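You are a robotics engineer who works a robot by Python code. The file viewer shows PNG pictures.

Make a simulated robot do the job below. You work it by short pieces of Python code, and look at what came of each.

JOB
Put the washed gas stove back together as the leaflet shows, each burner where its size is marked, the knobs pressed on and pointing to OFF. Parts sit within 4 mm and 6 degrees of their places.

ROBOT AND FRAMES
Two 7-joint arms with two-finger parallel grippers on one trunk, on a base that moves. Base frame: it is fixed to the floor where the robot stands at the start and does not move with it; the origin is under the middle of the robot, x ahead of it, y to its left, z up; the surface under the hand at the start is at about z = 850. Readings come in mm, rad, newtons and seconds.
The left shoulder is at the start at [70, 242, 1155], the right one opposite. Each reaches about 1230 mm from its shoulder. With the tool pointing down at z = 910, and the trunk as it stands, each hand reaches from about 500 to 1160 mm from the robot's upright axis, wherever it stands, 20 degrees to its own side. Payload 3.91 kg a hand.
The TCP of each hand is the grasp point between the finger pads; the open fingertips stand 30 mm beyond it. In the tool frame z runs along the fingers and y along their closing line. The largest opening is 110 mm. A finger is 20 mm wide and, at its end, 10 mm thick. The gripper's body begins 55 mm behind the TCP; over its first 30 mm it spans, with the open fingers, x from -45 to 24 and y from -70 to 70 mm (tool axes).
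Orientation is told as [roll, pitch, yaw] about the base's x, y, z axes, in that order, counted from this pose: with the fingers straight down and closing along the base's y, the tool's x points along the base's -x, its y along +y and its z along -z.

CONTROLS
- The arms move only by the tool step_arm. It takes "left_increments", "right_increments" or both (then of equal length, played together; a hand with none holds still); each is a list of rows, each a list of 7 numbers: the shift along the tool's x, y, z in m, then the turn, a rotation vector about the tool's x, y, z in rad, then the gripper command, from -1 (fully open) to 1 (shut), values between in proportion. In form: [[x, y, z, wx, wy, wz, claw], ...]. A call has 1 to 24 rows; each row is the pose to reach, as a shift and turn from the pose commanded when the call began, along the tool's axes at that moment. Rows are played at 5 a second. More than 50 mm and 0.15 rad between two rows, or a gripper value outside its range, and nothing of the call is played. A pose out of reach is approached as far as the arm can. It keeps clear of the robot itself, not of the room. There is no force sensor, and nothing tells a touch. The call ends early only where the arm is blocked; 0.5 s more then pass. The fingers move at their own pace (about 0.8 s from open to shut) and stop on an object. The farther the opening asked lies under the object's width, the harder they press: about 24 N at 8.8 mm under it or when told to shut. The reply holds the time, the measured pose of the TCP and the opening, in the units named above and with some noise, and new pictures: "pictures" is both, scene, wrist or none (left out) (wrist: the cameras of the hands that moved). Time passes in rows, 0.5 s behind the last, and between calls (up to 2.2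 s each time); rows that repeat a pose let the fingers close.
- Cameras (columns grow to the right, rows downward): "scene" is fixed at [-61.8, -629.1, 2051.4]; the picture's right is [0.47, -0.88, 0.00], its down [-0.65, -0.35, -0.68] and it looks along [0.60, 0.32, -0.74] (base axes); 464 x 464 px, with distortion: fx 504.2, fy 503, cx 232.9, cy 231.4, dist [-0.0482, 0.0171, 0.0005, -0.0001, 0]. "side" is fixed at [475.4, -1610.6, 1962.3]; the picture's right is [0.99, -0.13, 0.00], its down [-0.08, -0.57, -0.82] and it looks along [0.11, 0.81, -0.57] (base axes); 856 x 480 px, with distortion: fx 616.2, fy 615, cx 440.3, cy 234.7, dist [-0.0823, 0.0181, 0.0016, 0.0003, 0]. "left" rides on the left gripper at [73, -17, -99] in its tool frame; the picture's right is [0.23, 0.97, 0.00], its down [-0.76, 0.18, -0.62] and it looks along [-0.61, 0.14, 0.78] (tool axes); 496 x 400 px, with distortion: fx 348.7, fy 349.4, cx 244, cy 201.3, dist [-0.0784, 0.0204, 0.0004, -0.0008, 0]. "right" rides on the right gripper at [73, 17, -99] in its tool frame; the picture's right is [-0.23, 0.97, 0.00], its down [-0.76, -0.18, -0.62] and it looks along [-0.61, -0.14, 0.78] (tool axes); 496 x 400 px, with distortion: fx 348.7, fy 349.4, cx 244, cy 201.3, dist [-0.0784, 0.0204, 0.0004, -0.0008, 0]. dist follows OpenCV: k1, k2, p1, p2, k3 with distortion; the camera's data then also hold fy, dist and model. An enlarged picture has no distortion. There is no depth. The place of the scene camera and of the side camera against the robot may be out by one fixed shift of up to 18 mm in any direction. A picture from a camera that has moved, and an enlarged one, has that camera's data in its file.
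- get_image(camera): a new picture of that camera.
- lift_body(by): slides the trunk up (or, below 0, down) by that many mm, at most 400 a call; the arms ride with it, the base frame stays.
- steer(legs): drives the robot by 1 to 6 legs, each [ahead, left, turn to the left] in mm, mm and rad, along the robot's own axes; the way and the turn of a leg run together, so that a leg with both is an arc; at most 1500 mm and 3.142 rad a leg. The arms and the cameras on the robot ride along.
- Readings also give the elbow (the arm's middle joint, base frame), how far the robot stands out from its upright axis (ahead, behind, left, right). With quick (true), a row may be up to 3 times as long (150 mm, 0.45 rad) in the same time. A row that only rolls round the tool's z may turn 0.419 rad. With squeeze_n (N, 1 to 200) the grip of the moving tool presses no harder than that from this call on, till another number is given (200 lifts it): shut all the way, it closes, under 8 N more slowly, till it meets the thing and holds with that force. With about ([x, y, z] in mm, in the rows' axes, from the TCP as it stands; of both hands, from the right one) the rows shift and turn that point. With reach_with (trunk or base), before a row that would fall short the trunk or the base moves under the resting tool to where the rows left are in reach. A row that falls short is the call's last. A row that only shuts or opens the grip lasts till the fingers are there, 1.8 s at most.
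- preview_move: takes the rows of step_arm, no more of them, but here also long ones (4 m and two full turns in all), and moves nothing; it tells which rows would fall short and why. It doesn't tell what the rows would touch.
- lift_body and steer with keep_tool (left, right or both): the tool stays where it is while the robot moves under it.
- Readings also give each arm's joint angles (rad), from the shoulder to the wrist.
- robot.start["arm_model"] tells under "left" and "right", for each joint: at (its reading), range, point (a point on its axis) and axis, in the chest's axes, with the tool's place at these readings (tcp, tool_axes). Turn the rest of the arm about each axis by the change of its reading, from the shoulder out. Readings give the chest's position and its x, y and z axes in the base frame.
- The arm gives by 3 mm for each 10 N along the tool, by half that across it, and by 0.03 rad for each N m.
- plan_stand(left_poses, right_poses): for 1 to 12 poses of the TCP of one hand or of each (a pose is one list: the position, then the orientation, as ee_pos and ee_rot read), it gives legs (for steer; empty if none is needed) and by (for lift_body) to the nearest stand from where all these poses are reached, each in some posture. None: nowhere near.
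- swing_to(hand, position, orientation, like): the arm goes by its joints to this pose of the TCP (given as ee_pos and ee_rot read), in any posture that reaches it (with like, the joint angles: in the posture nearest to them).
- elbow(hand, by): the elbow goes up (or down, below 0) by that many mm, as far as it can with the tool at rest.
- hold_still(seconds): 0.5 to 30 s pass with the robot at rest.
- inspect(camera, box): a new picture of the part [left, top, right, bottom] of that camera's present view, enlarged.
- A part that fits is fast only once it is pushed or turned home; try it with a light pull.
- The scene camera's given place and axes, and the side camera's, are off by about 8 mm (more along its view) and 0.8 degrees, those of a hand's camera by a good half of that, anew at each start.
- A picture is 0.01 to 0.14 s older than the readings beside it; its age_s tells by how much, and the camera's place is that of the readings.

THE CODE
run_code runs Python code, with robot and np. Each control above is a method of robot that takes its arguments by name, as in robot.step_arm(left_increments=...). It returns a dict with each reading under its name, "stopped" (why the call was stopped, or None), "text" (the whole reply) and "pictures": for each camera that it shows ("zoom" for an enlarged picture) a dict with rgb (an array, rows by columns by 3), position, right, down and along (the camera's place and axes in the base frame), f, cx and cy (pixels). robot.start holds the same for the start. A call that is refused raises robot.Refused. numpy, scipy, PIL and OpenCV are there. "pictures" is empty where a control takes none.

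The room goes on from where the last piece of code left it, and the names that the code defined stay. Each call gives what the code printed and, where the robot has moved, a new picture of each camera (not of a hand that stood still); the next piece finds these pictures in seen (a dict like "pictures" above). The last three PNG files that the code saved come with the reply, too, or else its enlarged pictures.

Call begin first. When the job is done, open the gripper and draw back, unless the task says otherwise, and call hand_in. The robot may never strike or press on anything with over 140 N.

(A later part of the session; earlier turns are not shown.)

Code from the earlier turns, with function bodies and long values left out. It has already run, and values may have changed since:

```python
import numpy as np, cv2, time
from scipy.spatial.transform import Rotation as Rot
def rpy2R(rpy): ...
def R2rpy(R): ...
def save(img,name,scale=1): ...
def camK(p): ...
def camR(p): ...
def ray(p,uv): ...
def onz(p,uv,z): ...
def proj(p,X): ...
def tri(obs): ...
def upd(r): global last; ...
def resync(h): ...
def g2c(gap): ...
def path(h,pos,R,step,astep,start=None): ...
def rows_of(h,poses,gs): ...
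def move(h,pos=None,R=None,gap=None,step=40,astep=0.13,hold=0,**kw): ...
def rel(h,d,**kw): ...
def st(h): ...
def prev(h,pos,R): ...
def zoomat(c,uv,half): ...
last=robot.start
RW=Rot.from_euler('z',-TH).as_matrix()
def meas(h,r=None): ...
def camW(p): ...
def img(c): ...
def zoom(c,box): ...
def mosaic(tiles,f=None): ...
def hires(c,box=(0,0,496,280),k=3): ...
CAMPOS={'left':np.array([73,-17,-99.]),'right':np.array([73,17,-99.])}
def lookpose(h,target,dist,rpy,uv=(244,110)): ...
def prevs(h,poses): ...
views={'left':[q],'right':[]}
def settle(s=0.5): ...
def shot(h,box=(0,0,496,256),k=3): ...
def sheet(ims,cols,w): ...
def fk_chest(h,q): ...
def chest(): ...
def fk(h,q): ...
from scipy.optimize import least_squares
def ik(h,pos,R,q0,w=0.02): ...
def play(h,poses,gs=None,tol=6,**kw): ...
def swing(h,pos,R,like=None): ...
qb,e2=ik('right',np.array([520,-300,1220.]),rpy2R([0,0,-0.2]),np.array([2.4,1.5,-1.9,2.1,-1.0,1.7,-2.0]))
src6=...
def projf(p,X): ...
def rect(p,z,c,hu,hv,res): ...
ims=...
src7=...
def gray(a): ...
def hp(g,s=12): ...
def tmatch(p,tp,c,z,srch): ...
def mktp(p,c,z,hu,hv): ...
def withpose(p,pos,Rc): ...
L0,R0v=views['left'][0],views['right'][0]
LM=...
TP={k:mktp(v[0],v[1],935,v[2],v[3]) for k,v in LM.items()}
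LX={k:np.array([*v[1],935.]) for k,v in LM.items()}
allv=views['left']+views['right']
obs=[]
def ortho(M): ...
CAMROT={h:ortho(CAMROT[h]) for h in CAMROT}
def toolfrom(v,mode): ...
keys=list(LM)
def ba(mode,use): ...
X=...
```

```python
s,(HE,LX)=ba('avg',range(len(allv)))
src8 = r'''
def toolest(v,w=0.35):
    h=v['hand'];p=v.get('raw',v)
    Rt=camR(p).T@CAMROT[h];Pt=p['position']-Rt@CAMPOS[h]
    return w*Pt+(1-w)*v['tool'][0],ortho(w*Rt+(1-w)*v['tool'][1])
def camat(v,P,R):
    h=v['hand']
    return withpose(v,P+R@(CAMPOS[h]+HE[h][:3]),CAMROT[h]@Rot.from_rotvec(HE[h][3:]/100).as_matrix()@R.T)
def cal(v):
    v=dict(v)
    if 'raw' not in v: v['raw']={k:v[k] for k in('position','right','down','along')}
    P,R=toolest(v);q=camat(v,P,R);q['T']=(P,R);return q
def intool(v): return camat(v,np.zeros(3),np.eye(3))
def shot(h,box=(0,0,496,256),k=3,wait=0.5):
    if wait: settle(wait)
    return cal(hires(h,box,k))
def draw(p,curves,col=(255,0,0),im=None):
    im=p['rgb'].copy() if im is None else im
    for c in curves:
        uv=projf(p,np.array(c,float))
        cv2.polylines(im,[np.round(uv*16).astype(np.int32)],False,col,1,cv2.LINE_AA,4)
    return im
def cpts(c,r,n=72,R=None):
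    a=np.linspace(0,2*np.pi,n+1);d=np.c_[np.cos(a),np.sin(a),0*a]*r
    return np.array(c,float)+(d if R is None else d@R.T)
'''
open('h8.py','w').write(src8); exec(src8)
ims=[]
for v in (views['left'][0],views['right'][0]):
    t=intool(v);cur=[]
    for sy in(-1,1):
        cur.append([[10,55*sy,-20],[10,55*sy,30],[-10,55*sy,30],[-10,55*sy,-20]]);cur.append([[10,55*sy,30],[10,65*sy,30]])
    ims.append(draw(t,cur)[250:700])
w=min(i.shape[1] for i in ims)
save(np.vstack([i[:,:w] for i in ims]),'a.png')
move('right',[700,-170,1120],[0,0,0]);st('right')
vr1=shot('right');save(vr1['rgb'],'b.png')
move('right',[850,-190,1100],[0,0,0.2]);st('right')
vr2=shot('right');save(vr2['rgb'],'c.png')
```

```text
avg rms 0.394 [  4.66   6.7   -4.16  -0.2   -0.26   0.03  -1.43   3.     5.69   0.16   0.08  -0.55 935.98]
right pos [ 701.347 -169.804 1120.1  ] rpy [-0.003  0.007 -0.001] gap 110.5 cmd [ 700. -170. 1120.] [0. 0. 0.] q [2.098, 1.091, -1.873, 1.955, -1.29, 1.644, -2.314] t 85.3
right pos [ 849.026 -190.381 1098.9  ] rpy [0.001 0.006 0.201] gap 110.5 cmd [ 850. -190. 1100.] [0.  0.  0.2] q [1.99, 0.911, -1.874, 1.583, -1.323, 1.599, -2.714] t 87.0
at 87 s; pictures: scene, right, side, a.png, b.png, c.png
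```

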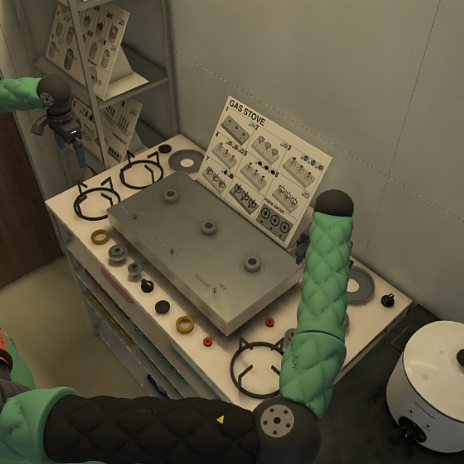

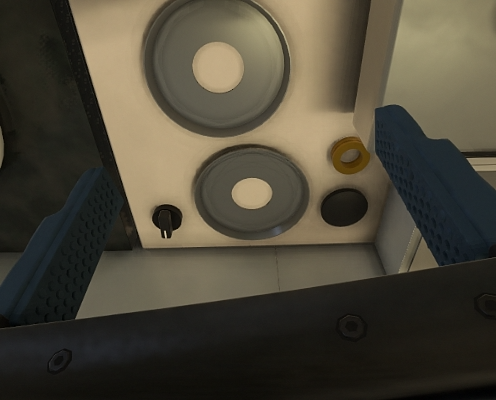

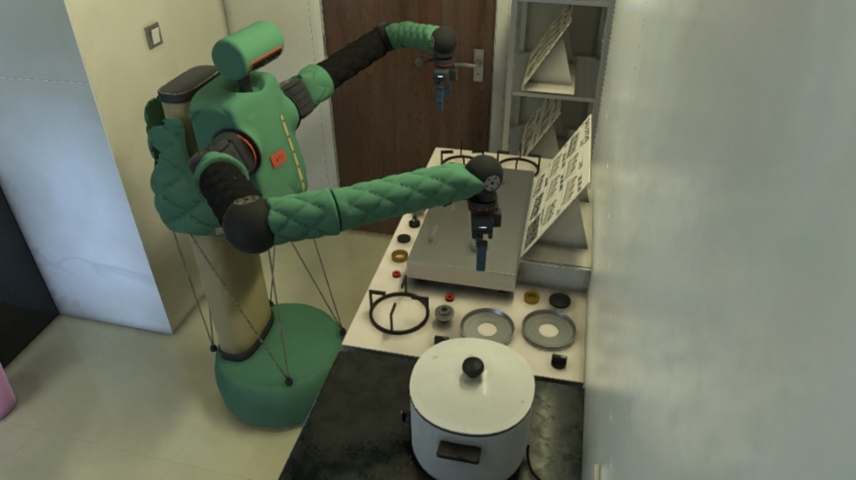

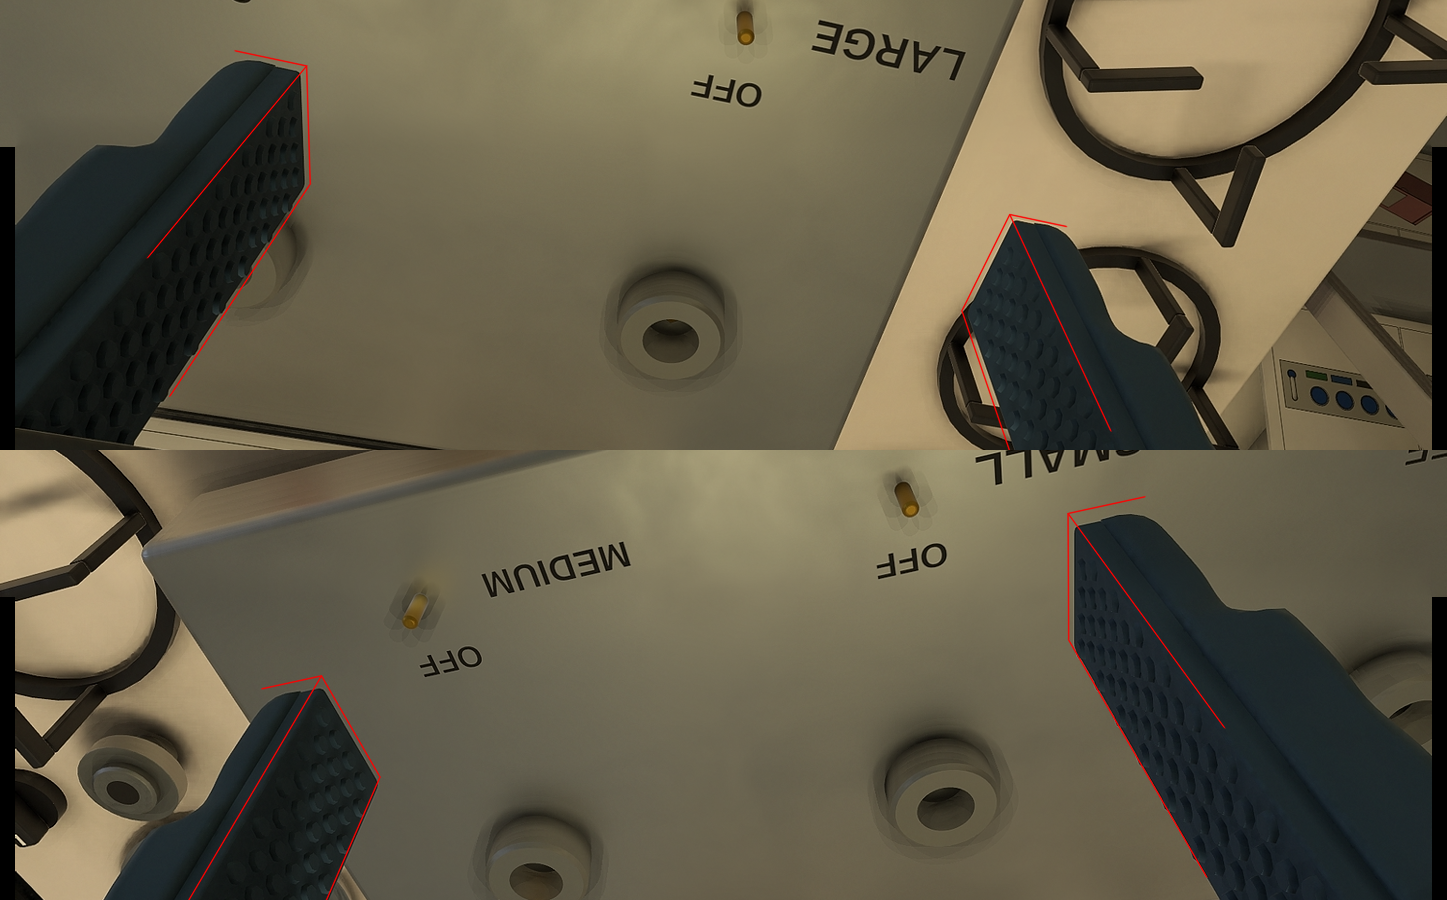

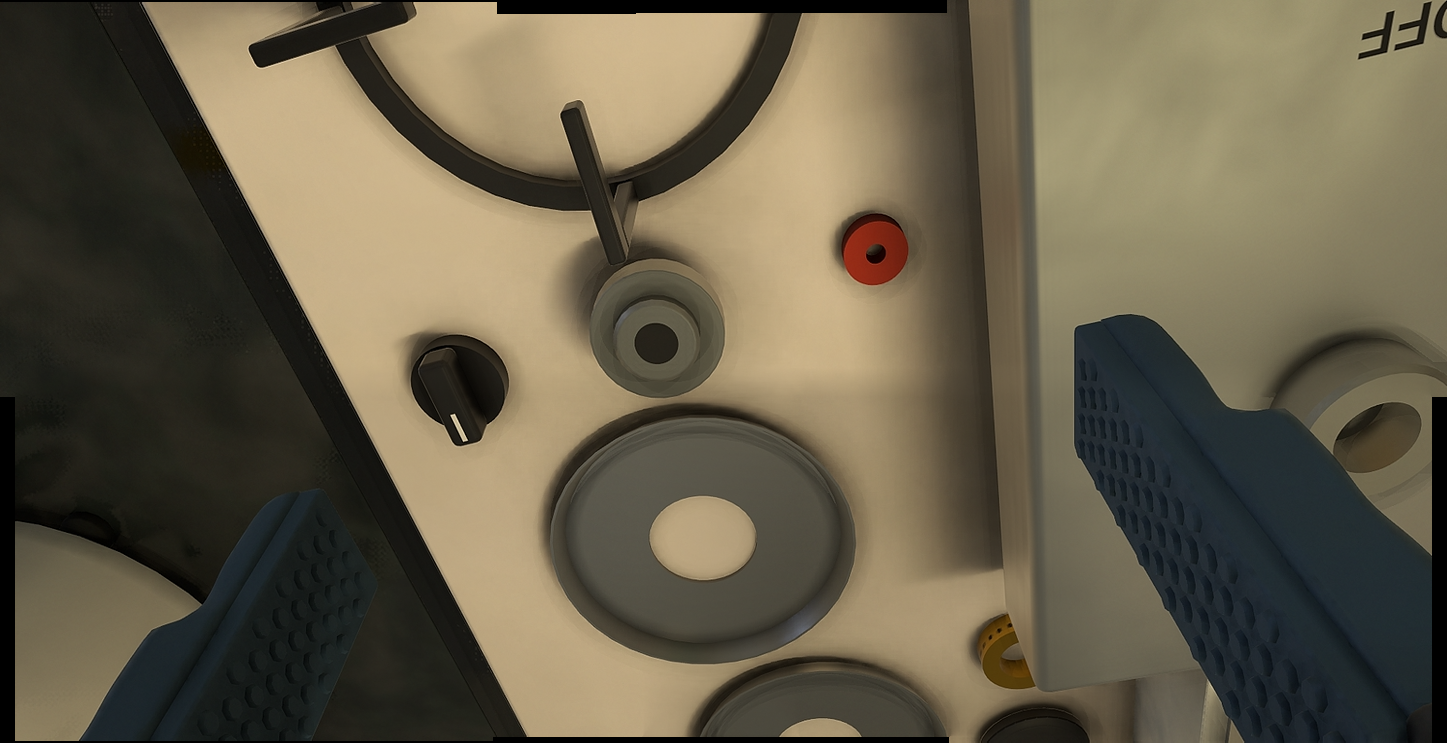

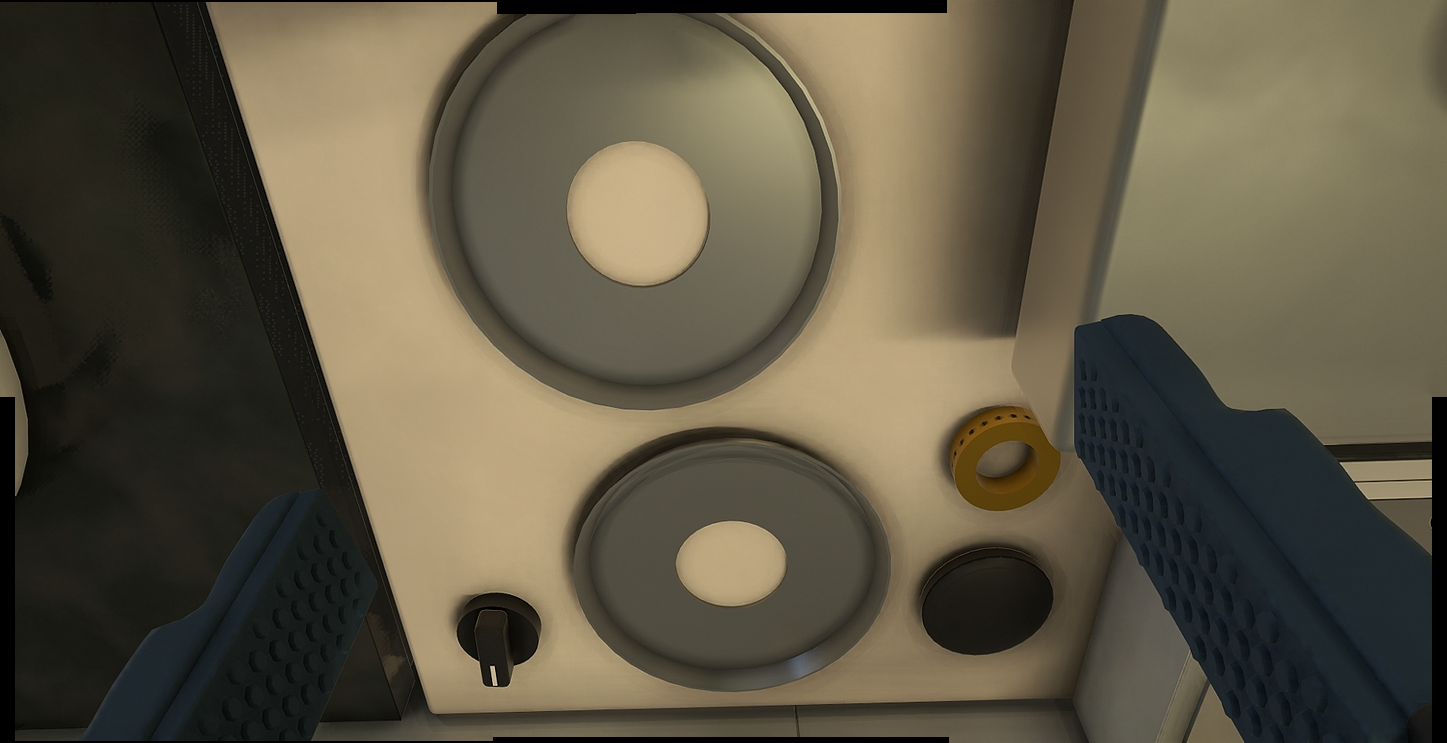

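```python
SV={'r1':vr1,'r2':vr2}
move('right',[860,-150,1020],[0,0,-0.3]);SV['r3']=shot('right')
move('right',[760,-190,1010],[0,-0.45,0]);SV['r4']=shot('right')
move('right',[590,-170,1100],[0,0,0]);SV['r5']=shot('right');st('right')
for n,k in zip('abc',('r3','r4','r5')): save(SV[k]['rgb'],n+'.png')
```

```text
right pos [ 589.967 -171.291 1100.   ] rpy [-0.002  0.002  0.001] gap 110.5 cmd [ 590. -170. 1100.] [-0.  0.  0.] q [2.142, 1.25, -1.88, 2.208, -1.297, 1.656, -2.208] t 93.7
at 94 s; pictures: scene, right, side, a.png, b.png, c.png
```

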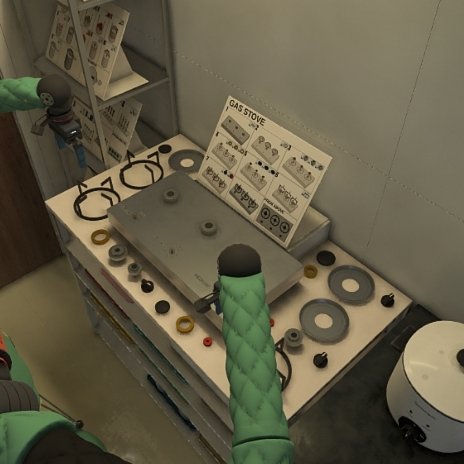

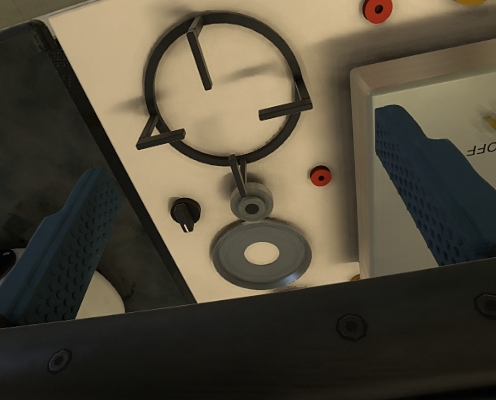

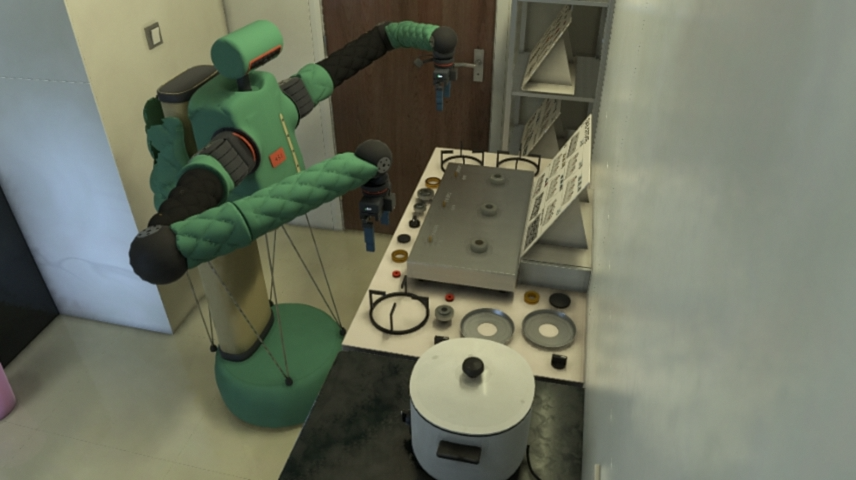

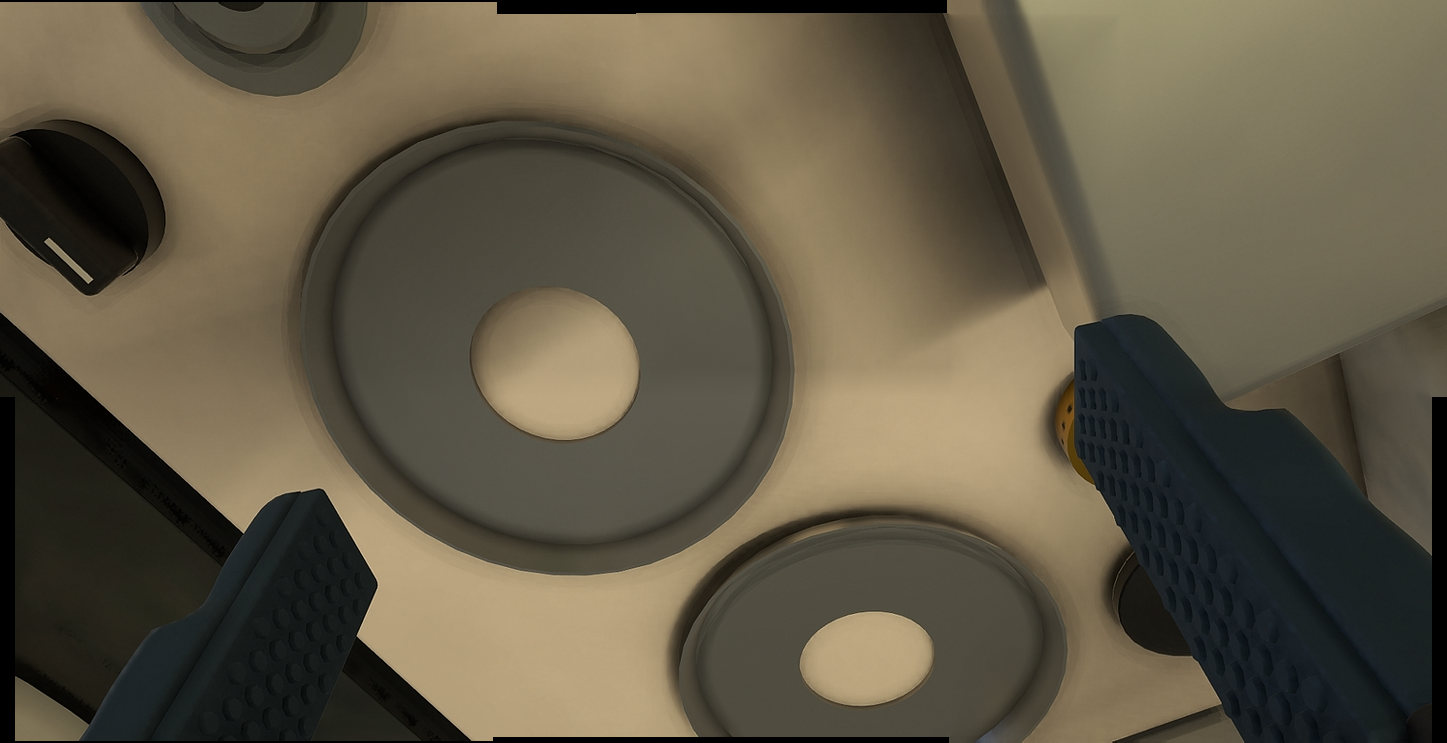

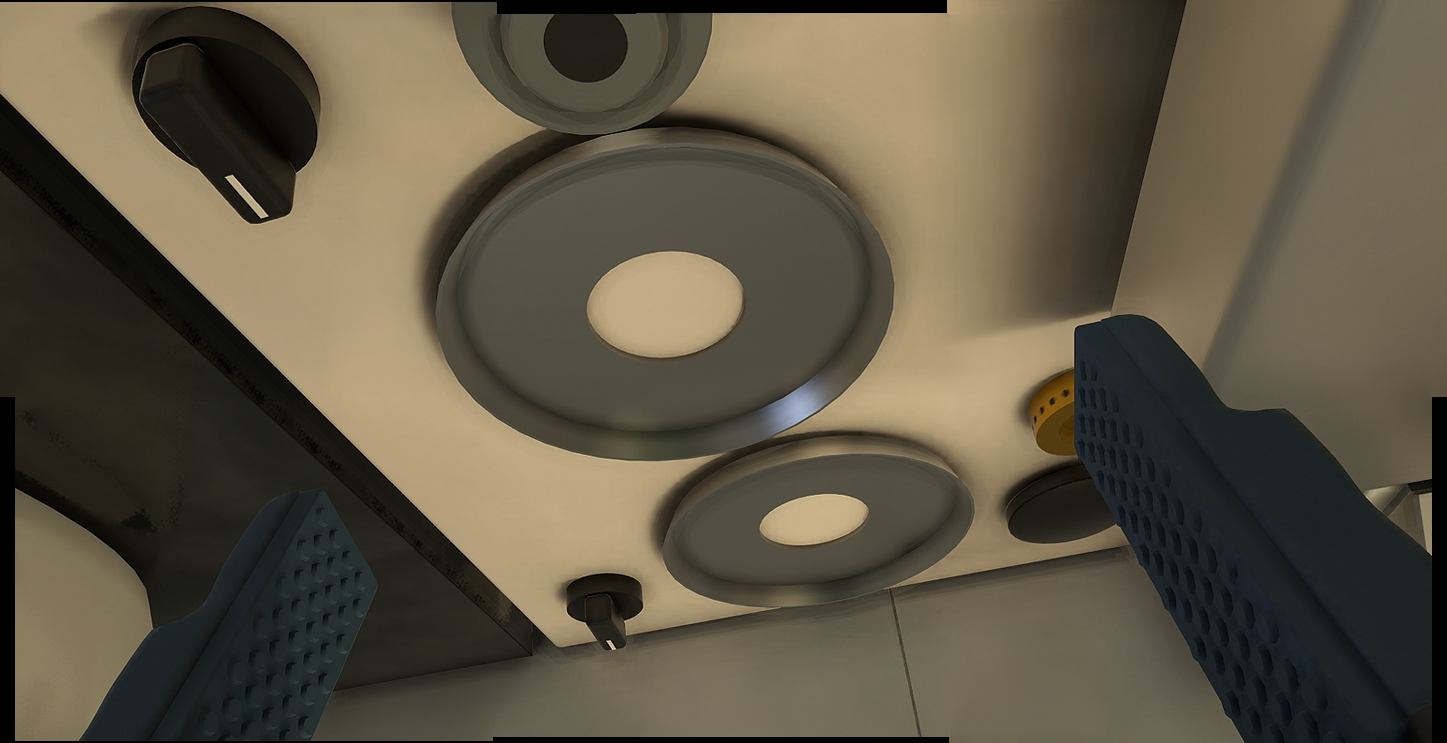

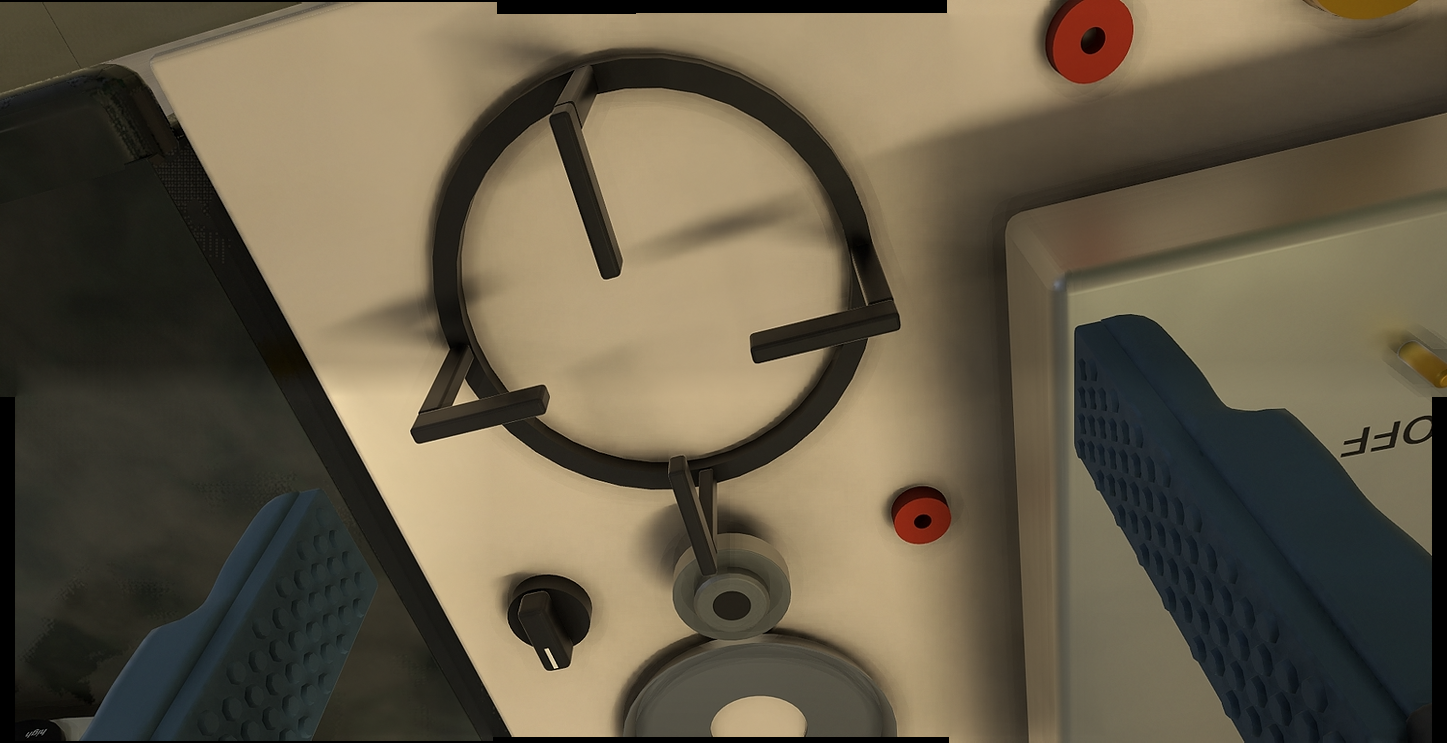

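```python
move('right',[560,90,1060],[0,0,0]);SV['r6']=shot('right');st('right')
move('right',[570,110,1040],[0,0,1.0]);SV['r7']=shot('right');st('right')
move('right',[600,-200,1150],[0,0,0])
move('left',[560,330,1060],[0,0,0]);SV['l1']=shot('left');st('left')
for n,k in zip('abc',('r6','r7','l1')): save(SV[k]['rgb'],n+'.png')
```

```text
right pos [ 561.885   88.918 1058.6  ] rpy [-0.004  0.003  0.003] gap 110.5 cmd [ 560.   90. 1060.] [-0.  0.  0.] q [2.073, 0.761, -1.857, 2.285, -1.255, 1.398, -1.707] t 96.1
right pos [ 568.485  109.865 1039.9  ] rpy [-0.001  0.005  1.   ] gap 110.5 cmd [ 570.  110. 1040.] [0. 0. 1.] q [1.967, 0.728, -1.785, 2.265, -1.314, 1.429, -2.662] t 98.7
left pos [ 562.956  329.132 1059.5  ] rpy [0.001 0.    0.004] gap 110.0 cmd [ 560.  330. 1060.] [-0.  0.  0.] q [1.869, 0.86, -1.637, 2.307, -1.326, 1.555, -1.689] t 104.6
at 105 s; pictures: scene, right, left, side, a.png, b.png, c.png
```

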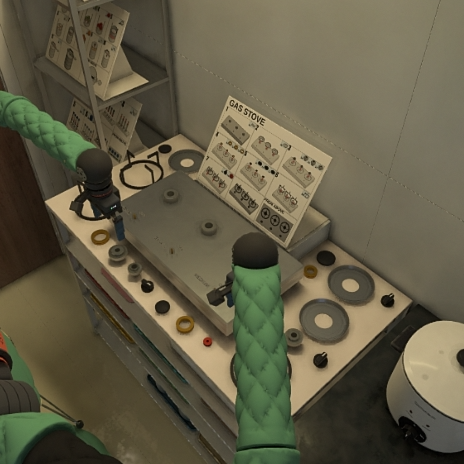

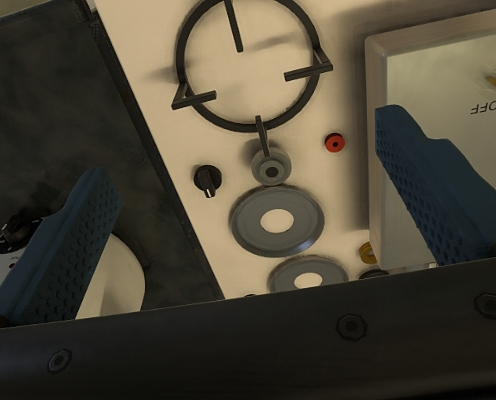

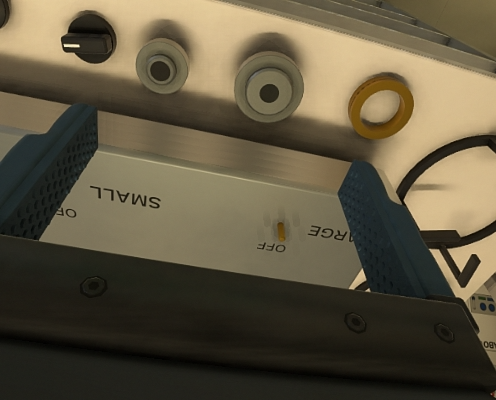

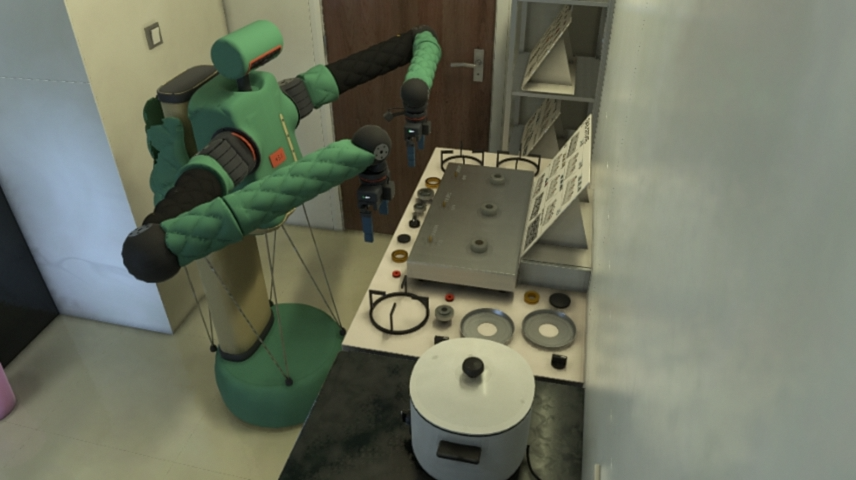

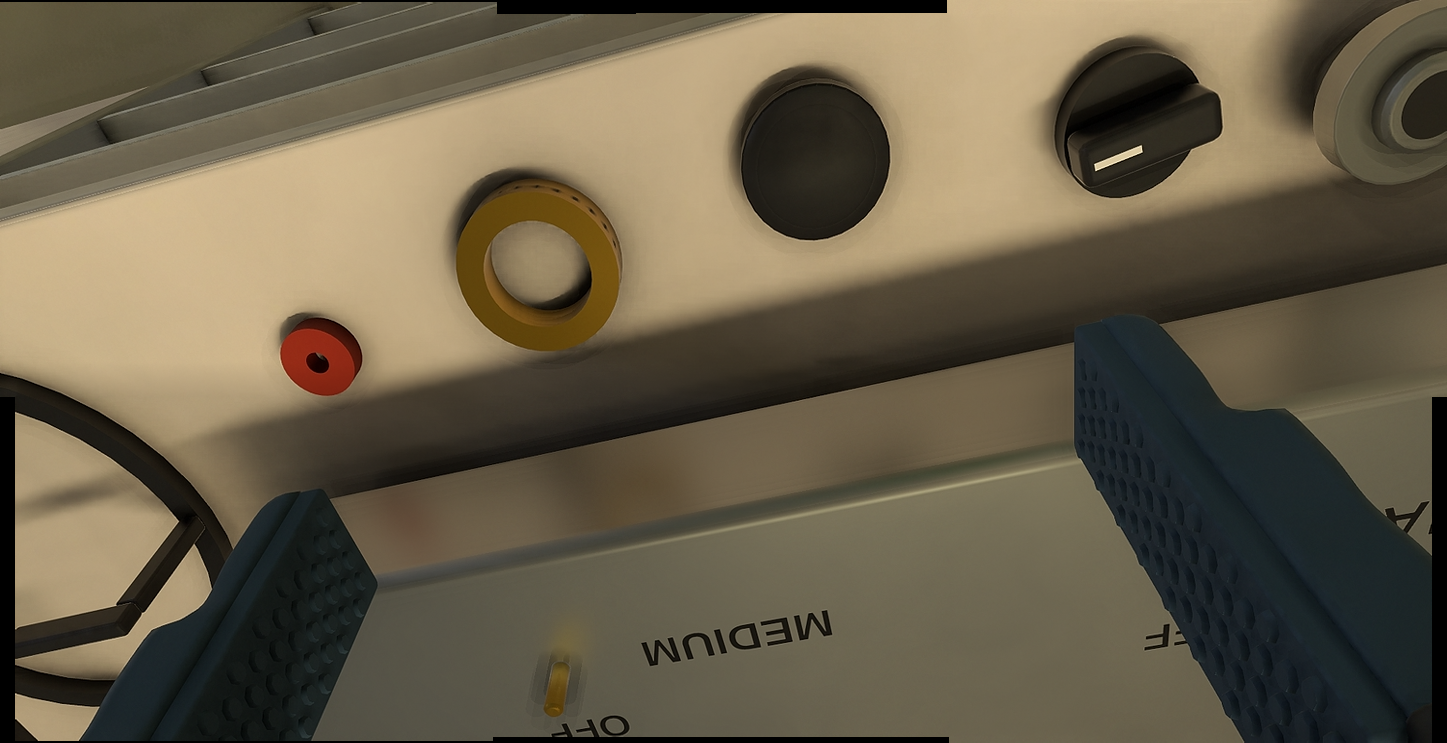

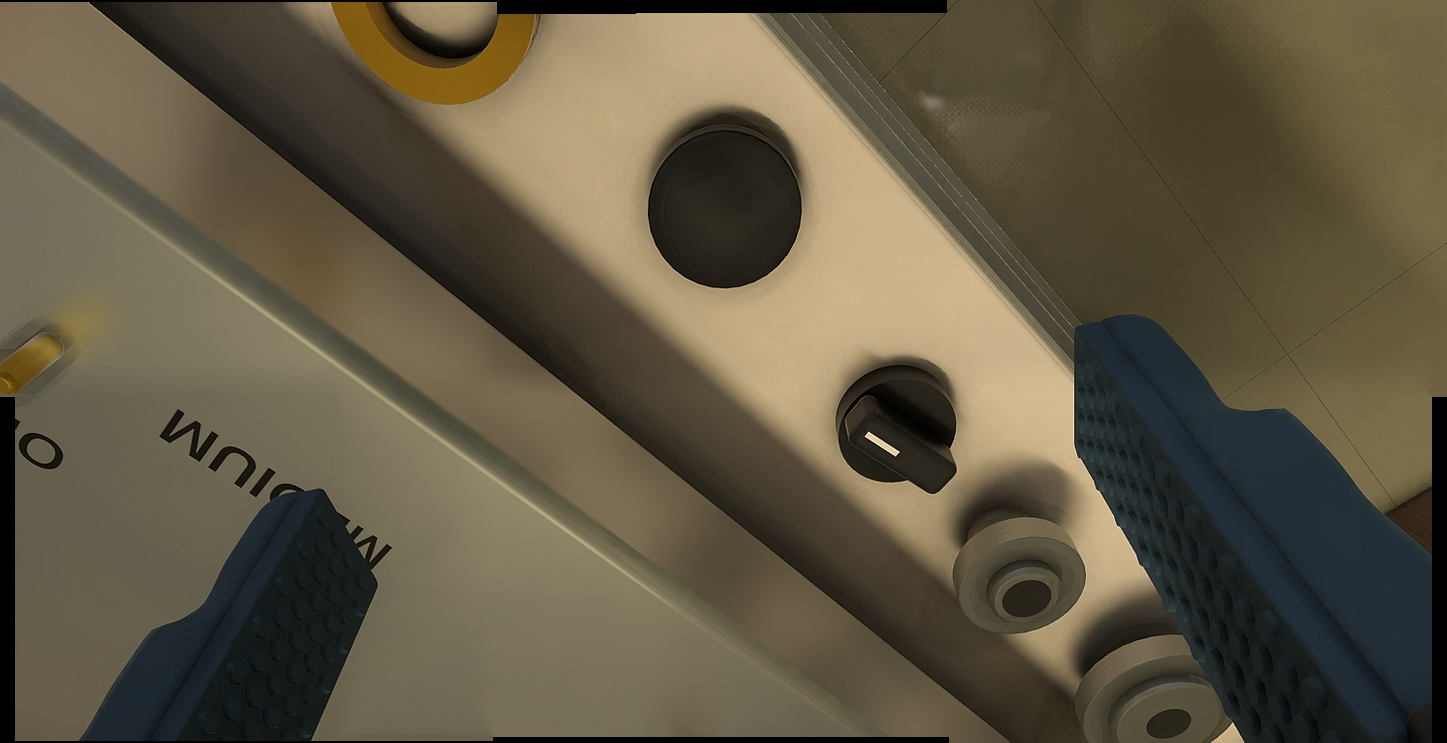

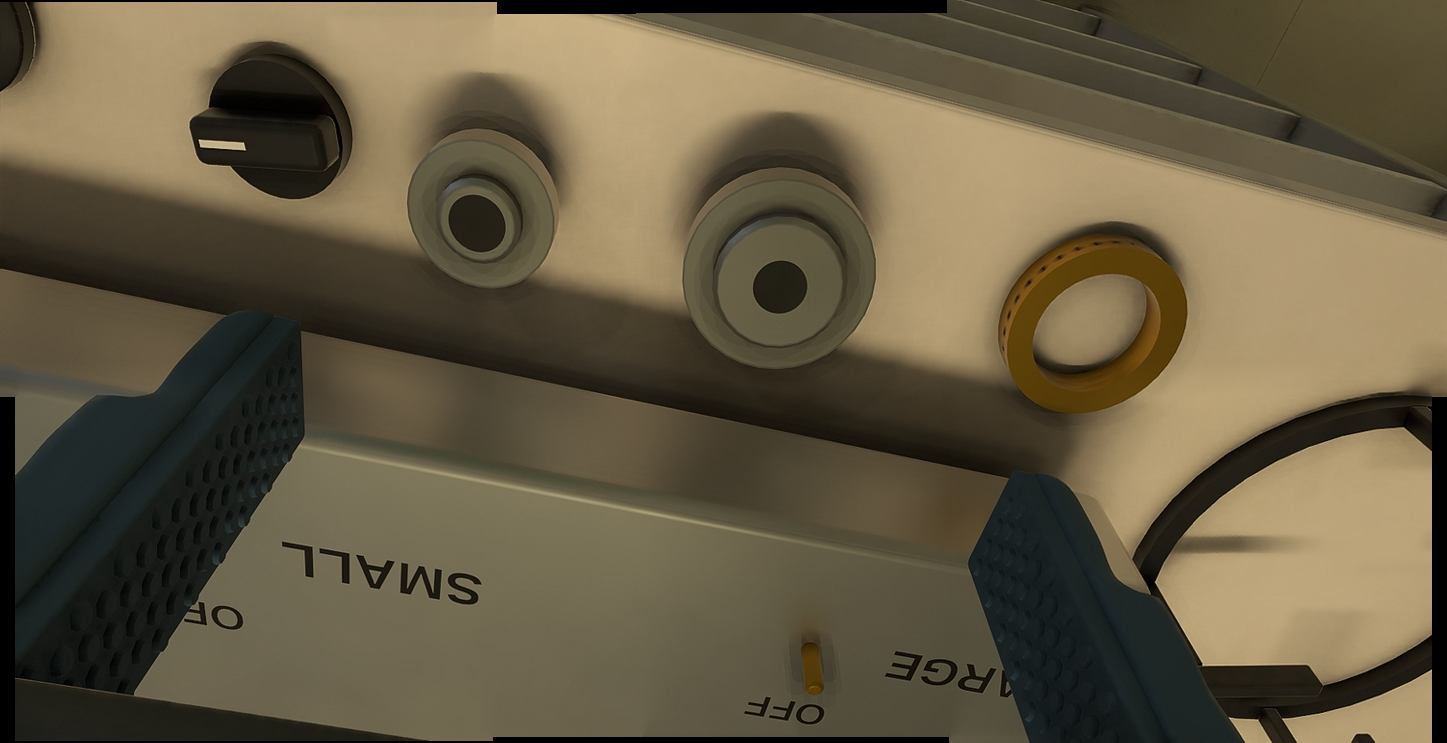

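```python
sc=img('scene');sd=img('side')
for n,a,b in [('shelf front corner',(101,104),(513,95)),('shelf back',(170,77),(604,99)),('leafTR',(333,157),(591,178)),('leafTL',(229,96),(591,115)),('potknob',(463,357),(473,366))]:
    print(n,tri([(sc,a),(sd,b)]))
move('left',[570,340,1040],[0,0,-1.0]);SV['l2']=shot('left')
move('left',[640,590,1120],[0,0,0]);SV['l3']=shot('left');st('left');print(RW@last['left_elbow'])
move('left',[800,590,1130],[0,0,-0.2]);SV['l4']=shot('left');st('left');print(RW@last['left_elbow'])
for n,k in zip('abc',('l2','l3','l4')): save(SV[k]['rgb'],n+'.png')
```

```text
shelf front corner (array([ 801.895,  775.897, 1101.45 ]), [5.97, 5.97])
shelf back (array([1119.942,  812.622, 1083.896]), [24.97, 24.97])
leafTR (array([1072.269,    5.612, 1205.03 ]), [16.32, 16.32])
leafTL (array([1070.088,  425.045, 1193.004]), [14.04, 14.04])
potknob (array([ 880.812, -545.067, 1085.331]), [8.94, 8.94])
left pos [ 639.343  590.216 1123.2  ] rpy [-0.005  0.001  0.001] gap 110.0 cmd [ 640.  590. 1120.] [0. 0. 0.] q [1.916, 1.248, -1.604, 2.082, -1.328, 1.766, -2.276] t 110.7
[ 289.983  940.553 1211.   ]
left pos [ 800.06   589.002 1130.4  ] rpy [-0.002  0.002 -0.198] gap 110.0 cmd [ 800.  590. 1130.] [ 0.   0.  -0.2] q [1.868, 1.023, -1.614, 1.702, -1.391, 1.749, -2.641] t 113.4
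[ 391.236  878.376 1228.2  ]
at 113 s; pictures: scene, left, side, a.png, b.png, c.png
```

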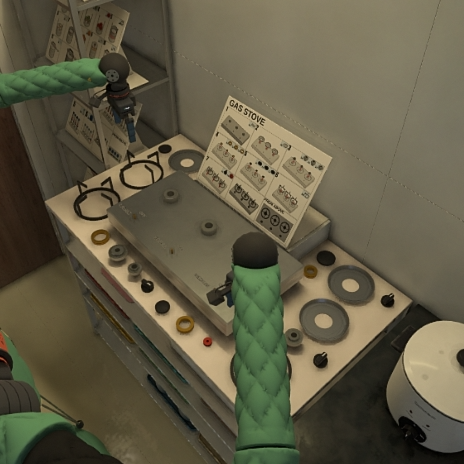

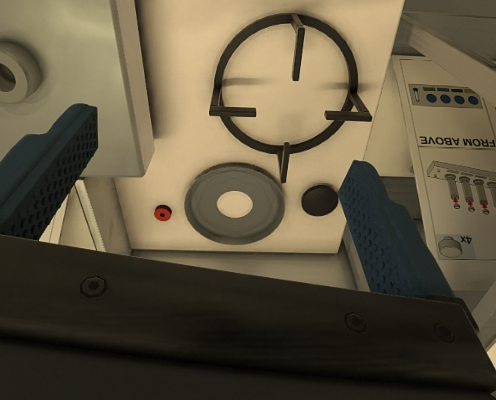

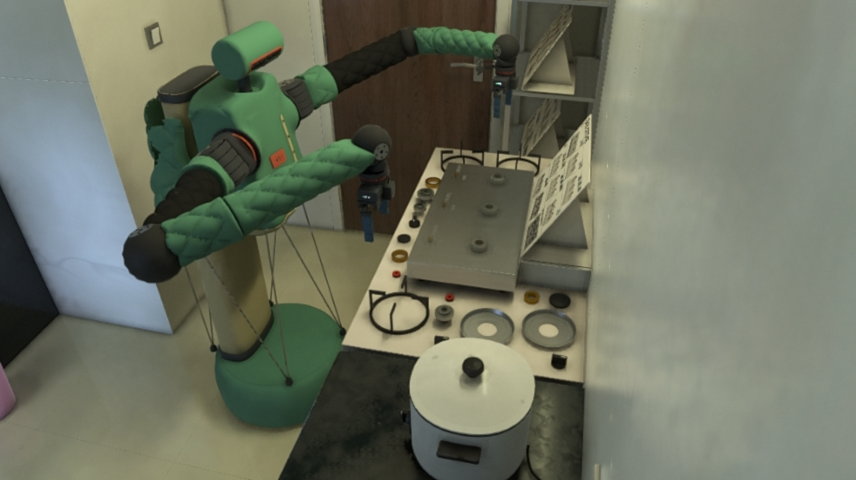

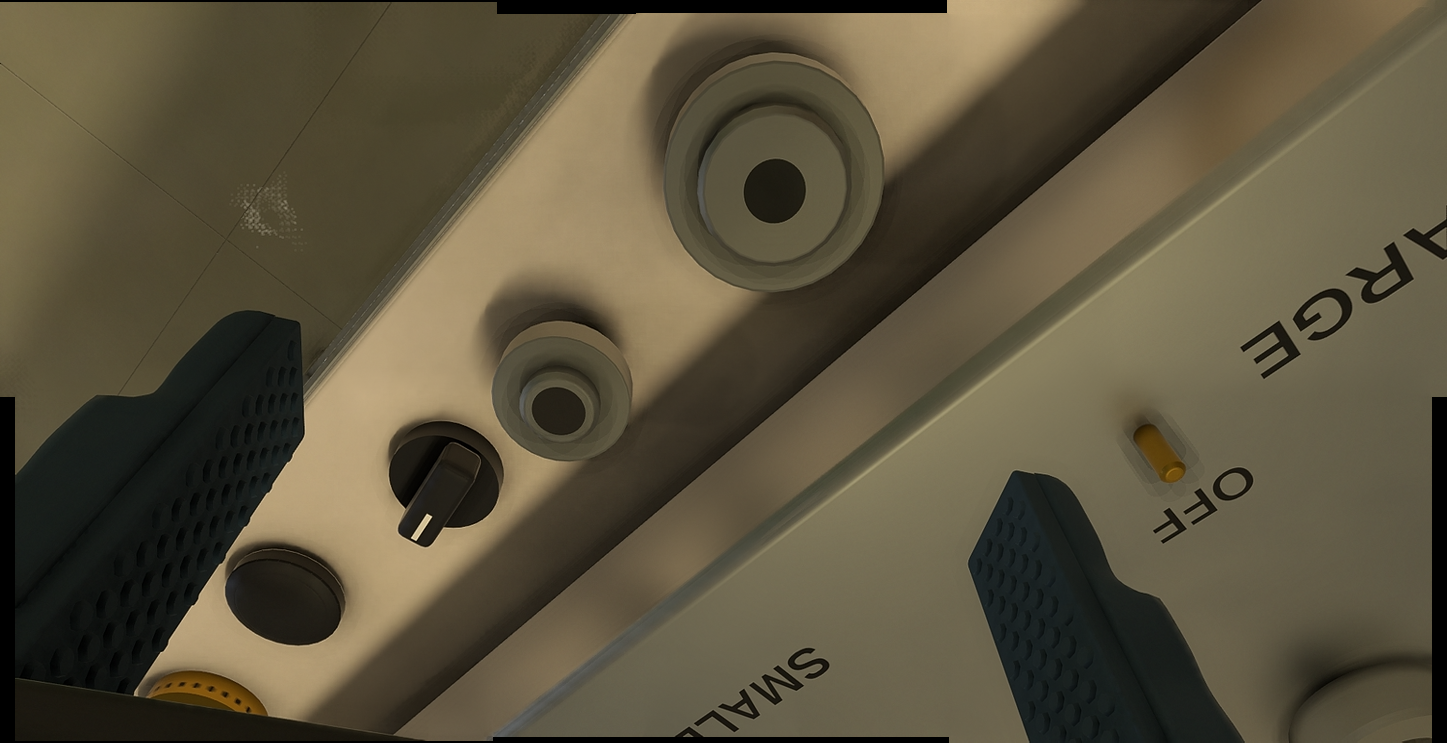

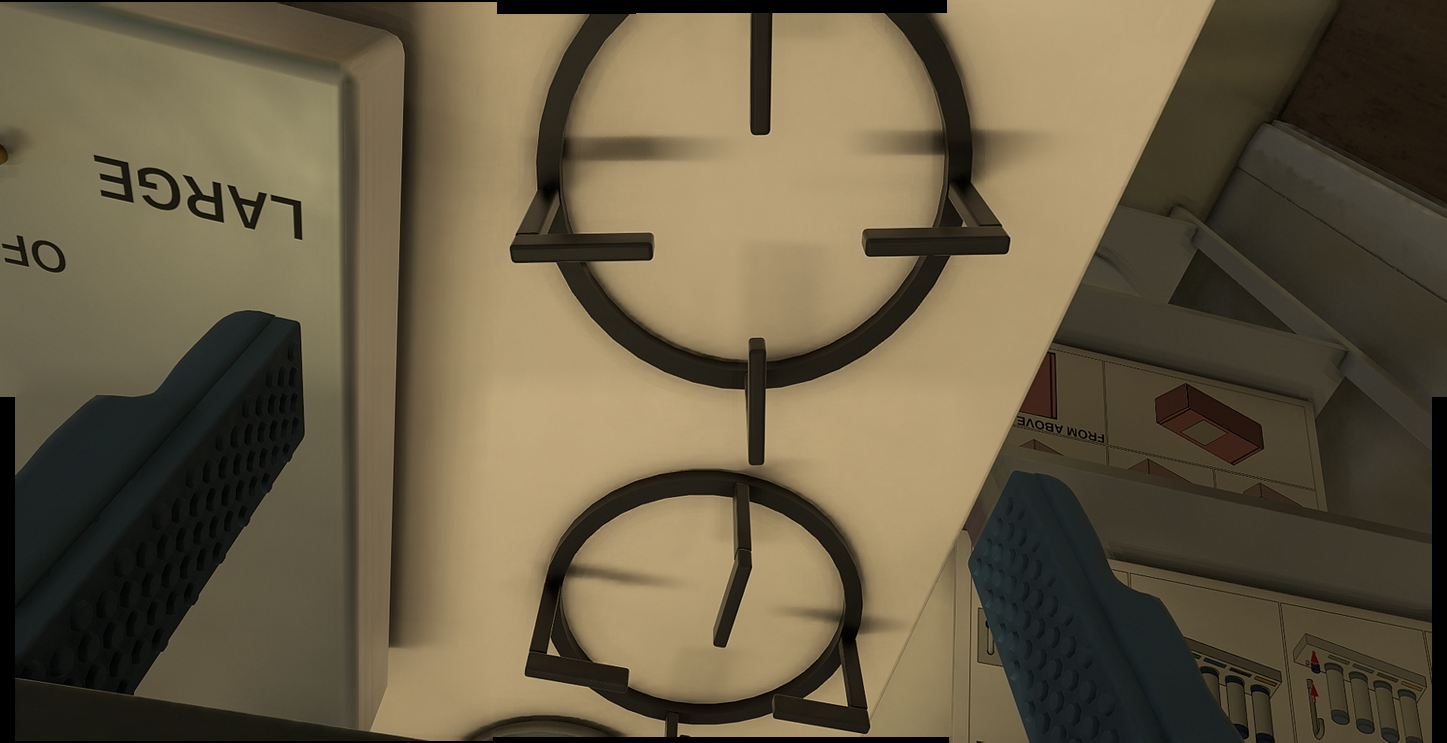

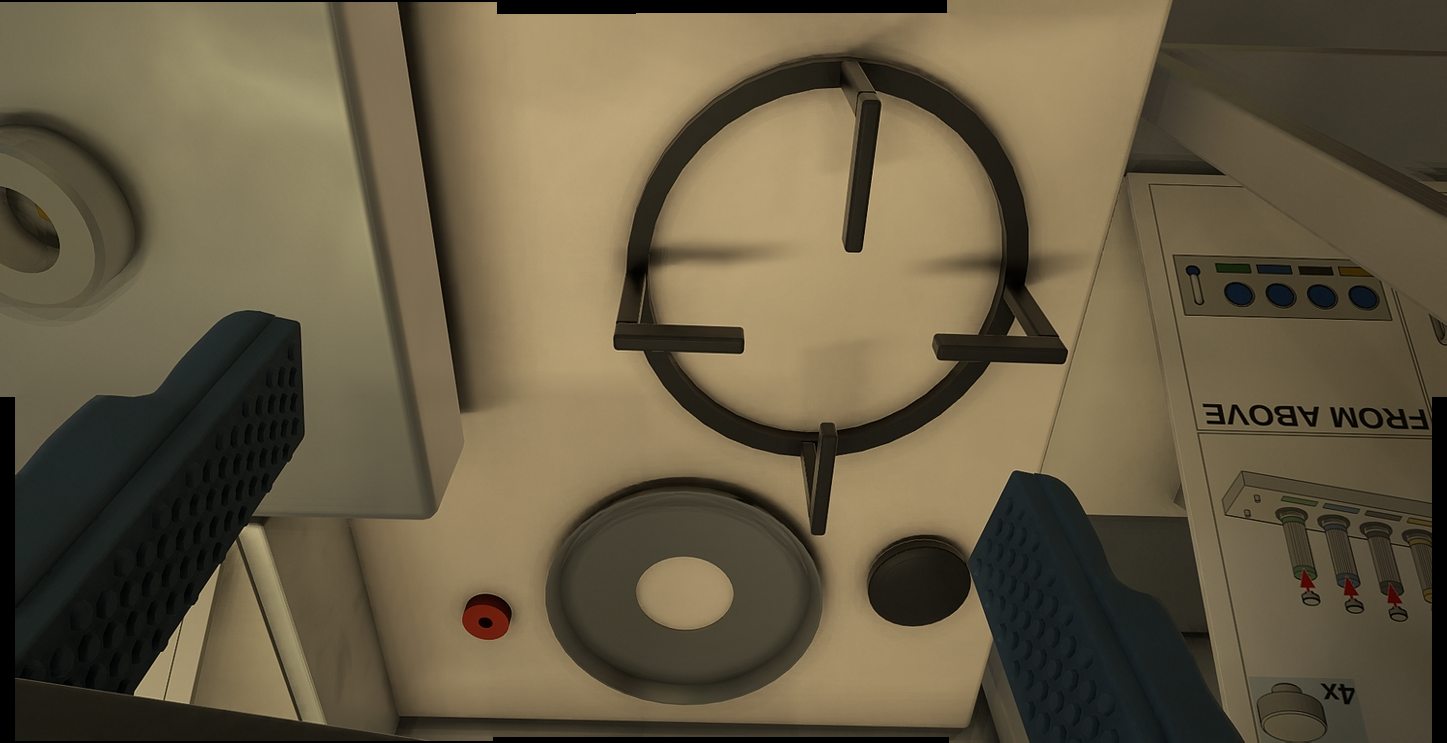

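```python
move('left',[920,590,1050],[0,0,-0.2]);SV['l5']=shot('left');st('left');print(RW@last['left_elbow'])
move('left',[780,560,1100],[0,0,-0.2])
move('left',[770,390,1040],[0,0,0]);SV['l6']=shot('left');st('left')
move('left',[760,300,1100],[0,0,-0.2]);SV['l7']=shot('left');st('left')
for n,k in zip('abc',('l5','l6','l7')): save(SV[k]['rgb'],n+'.png')
```

```text
left pos [ 919.578  588.038 1051.3  ] rpy [-0.002  0.002 -0.198] gap 110.0 cmd [ 920.  590. 1050.] [ 0.   0.  -0.2] q [1.761, 0.859, -1.662, 1.408, -1.459, 1.634, -2.784] t 115.3
[ 464.938  822.512 1207.7  ]
left pos [ 771.712  385.763 1041.1  ] rpy [ 0.003  0.002 -0.006] gap 110.0 cmd [ 770.  390. 1040.] [0. 0. 0.] q [1.773, 0.813, -1.646, 1.862, -1.424, 1.597, -2.093] t 118.6
left pos [ 759.708  297.558 1101.3  ] rpy [ 0.002 -0.001 -0.202] gap 110.0 cmd [ 760.  300. 1100.] [ 0.   0.  -0.2] q [1.838, 0.675, -1.609, 1.831, -1.344, 1.639, -2.175] t 120.2
at 120 s; pictures: scene, left, side, a.png, b.png, c.png
```

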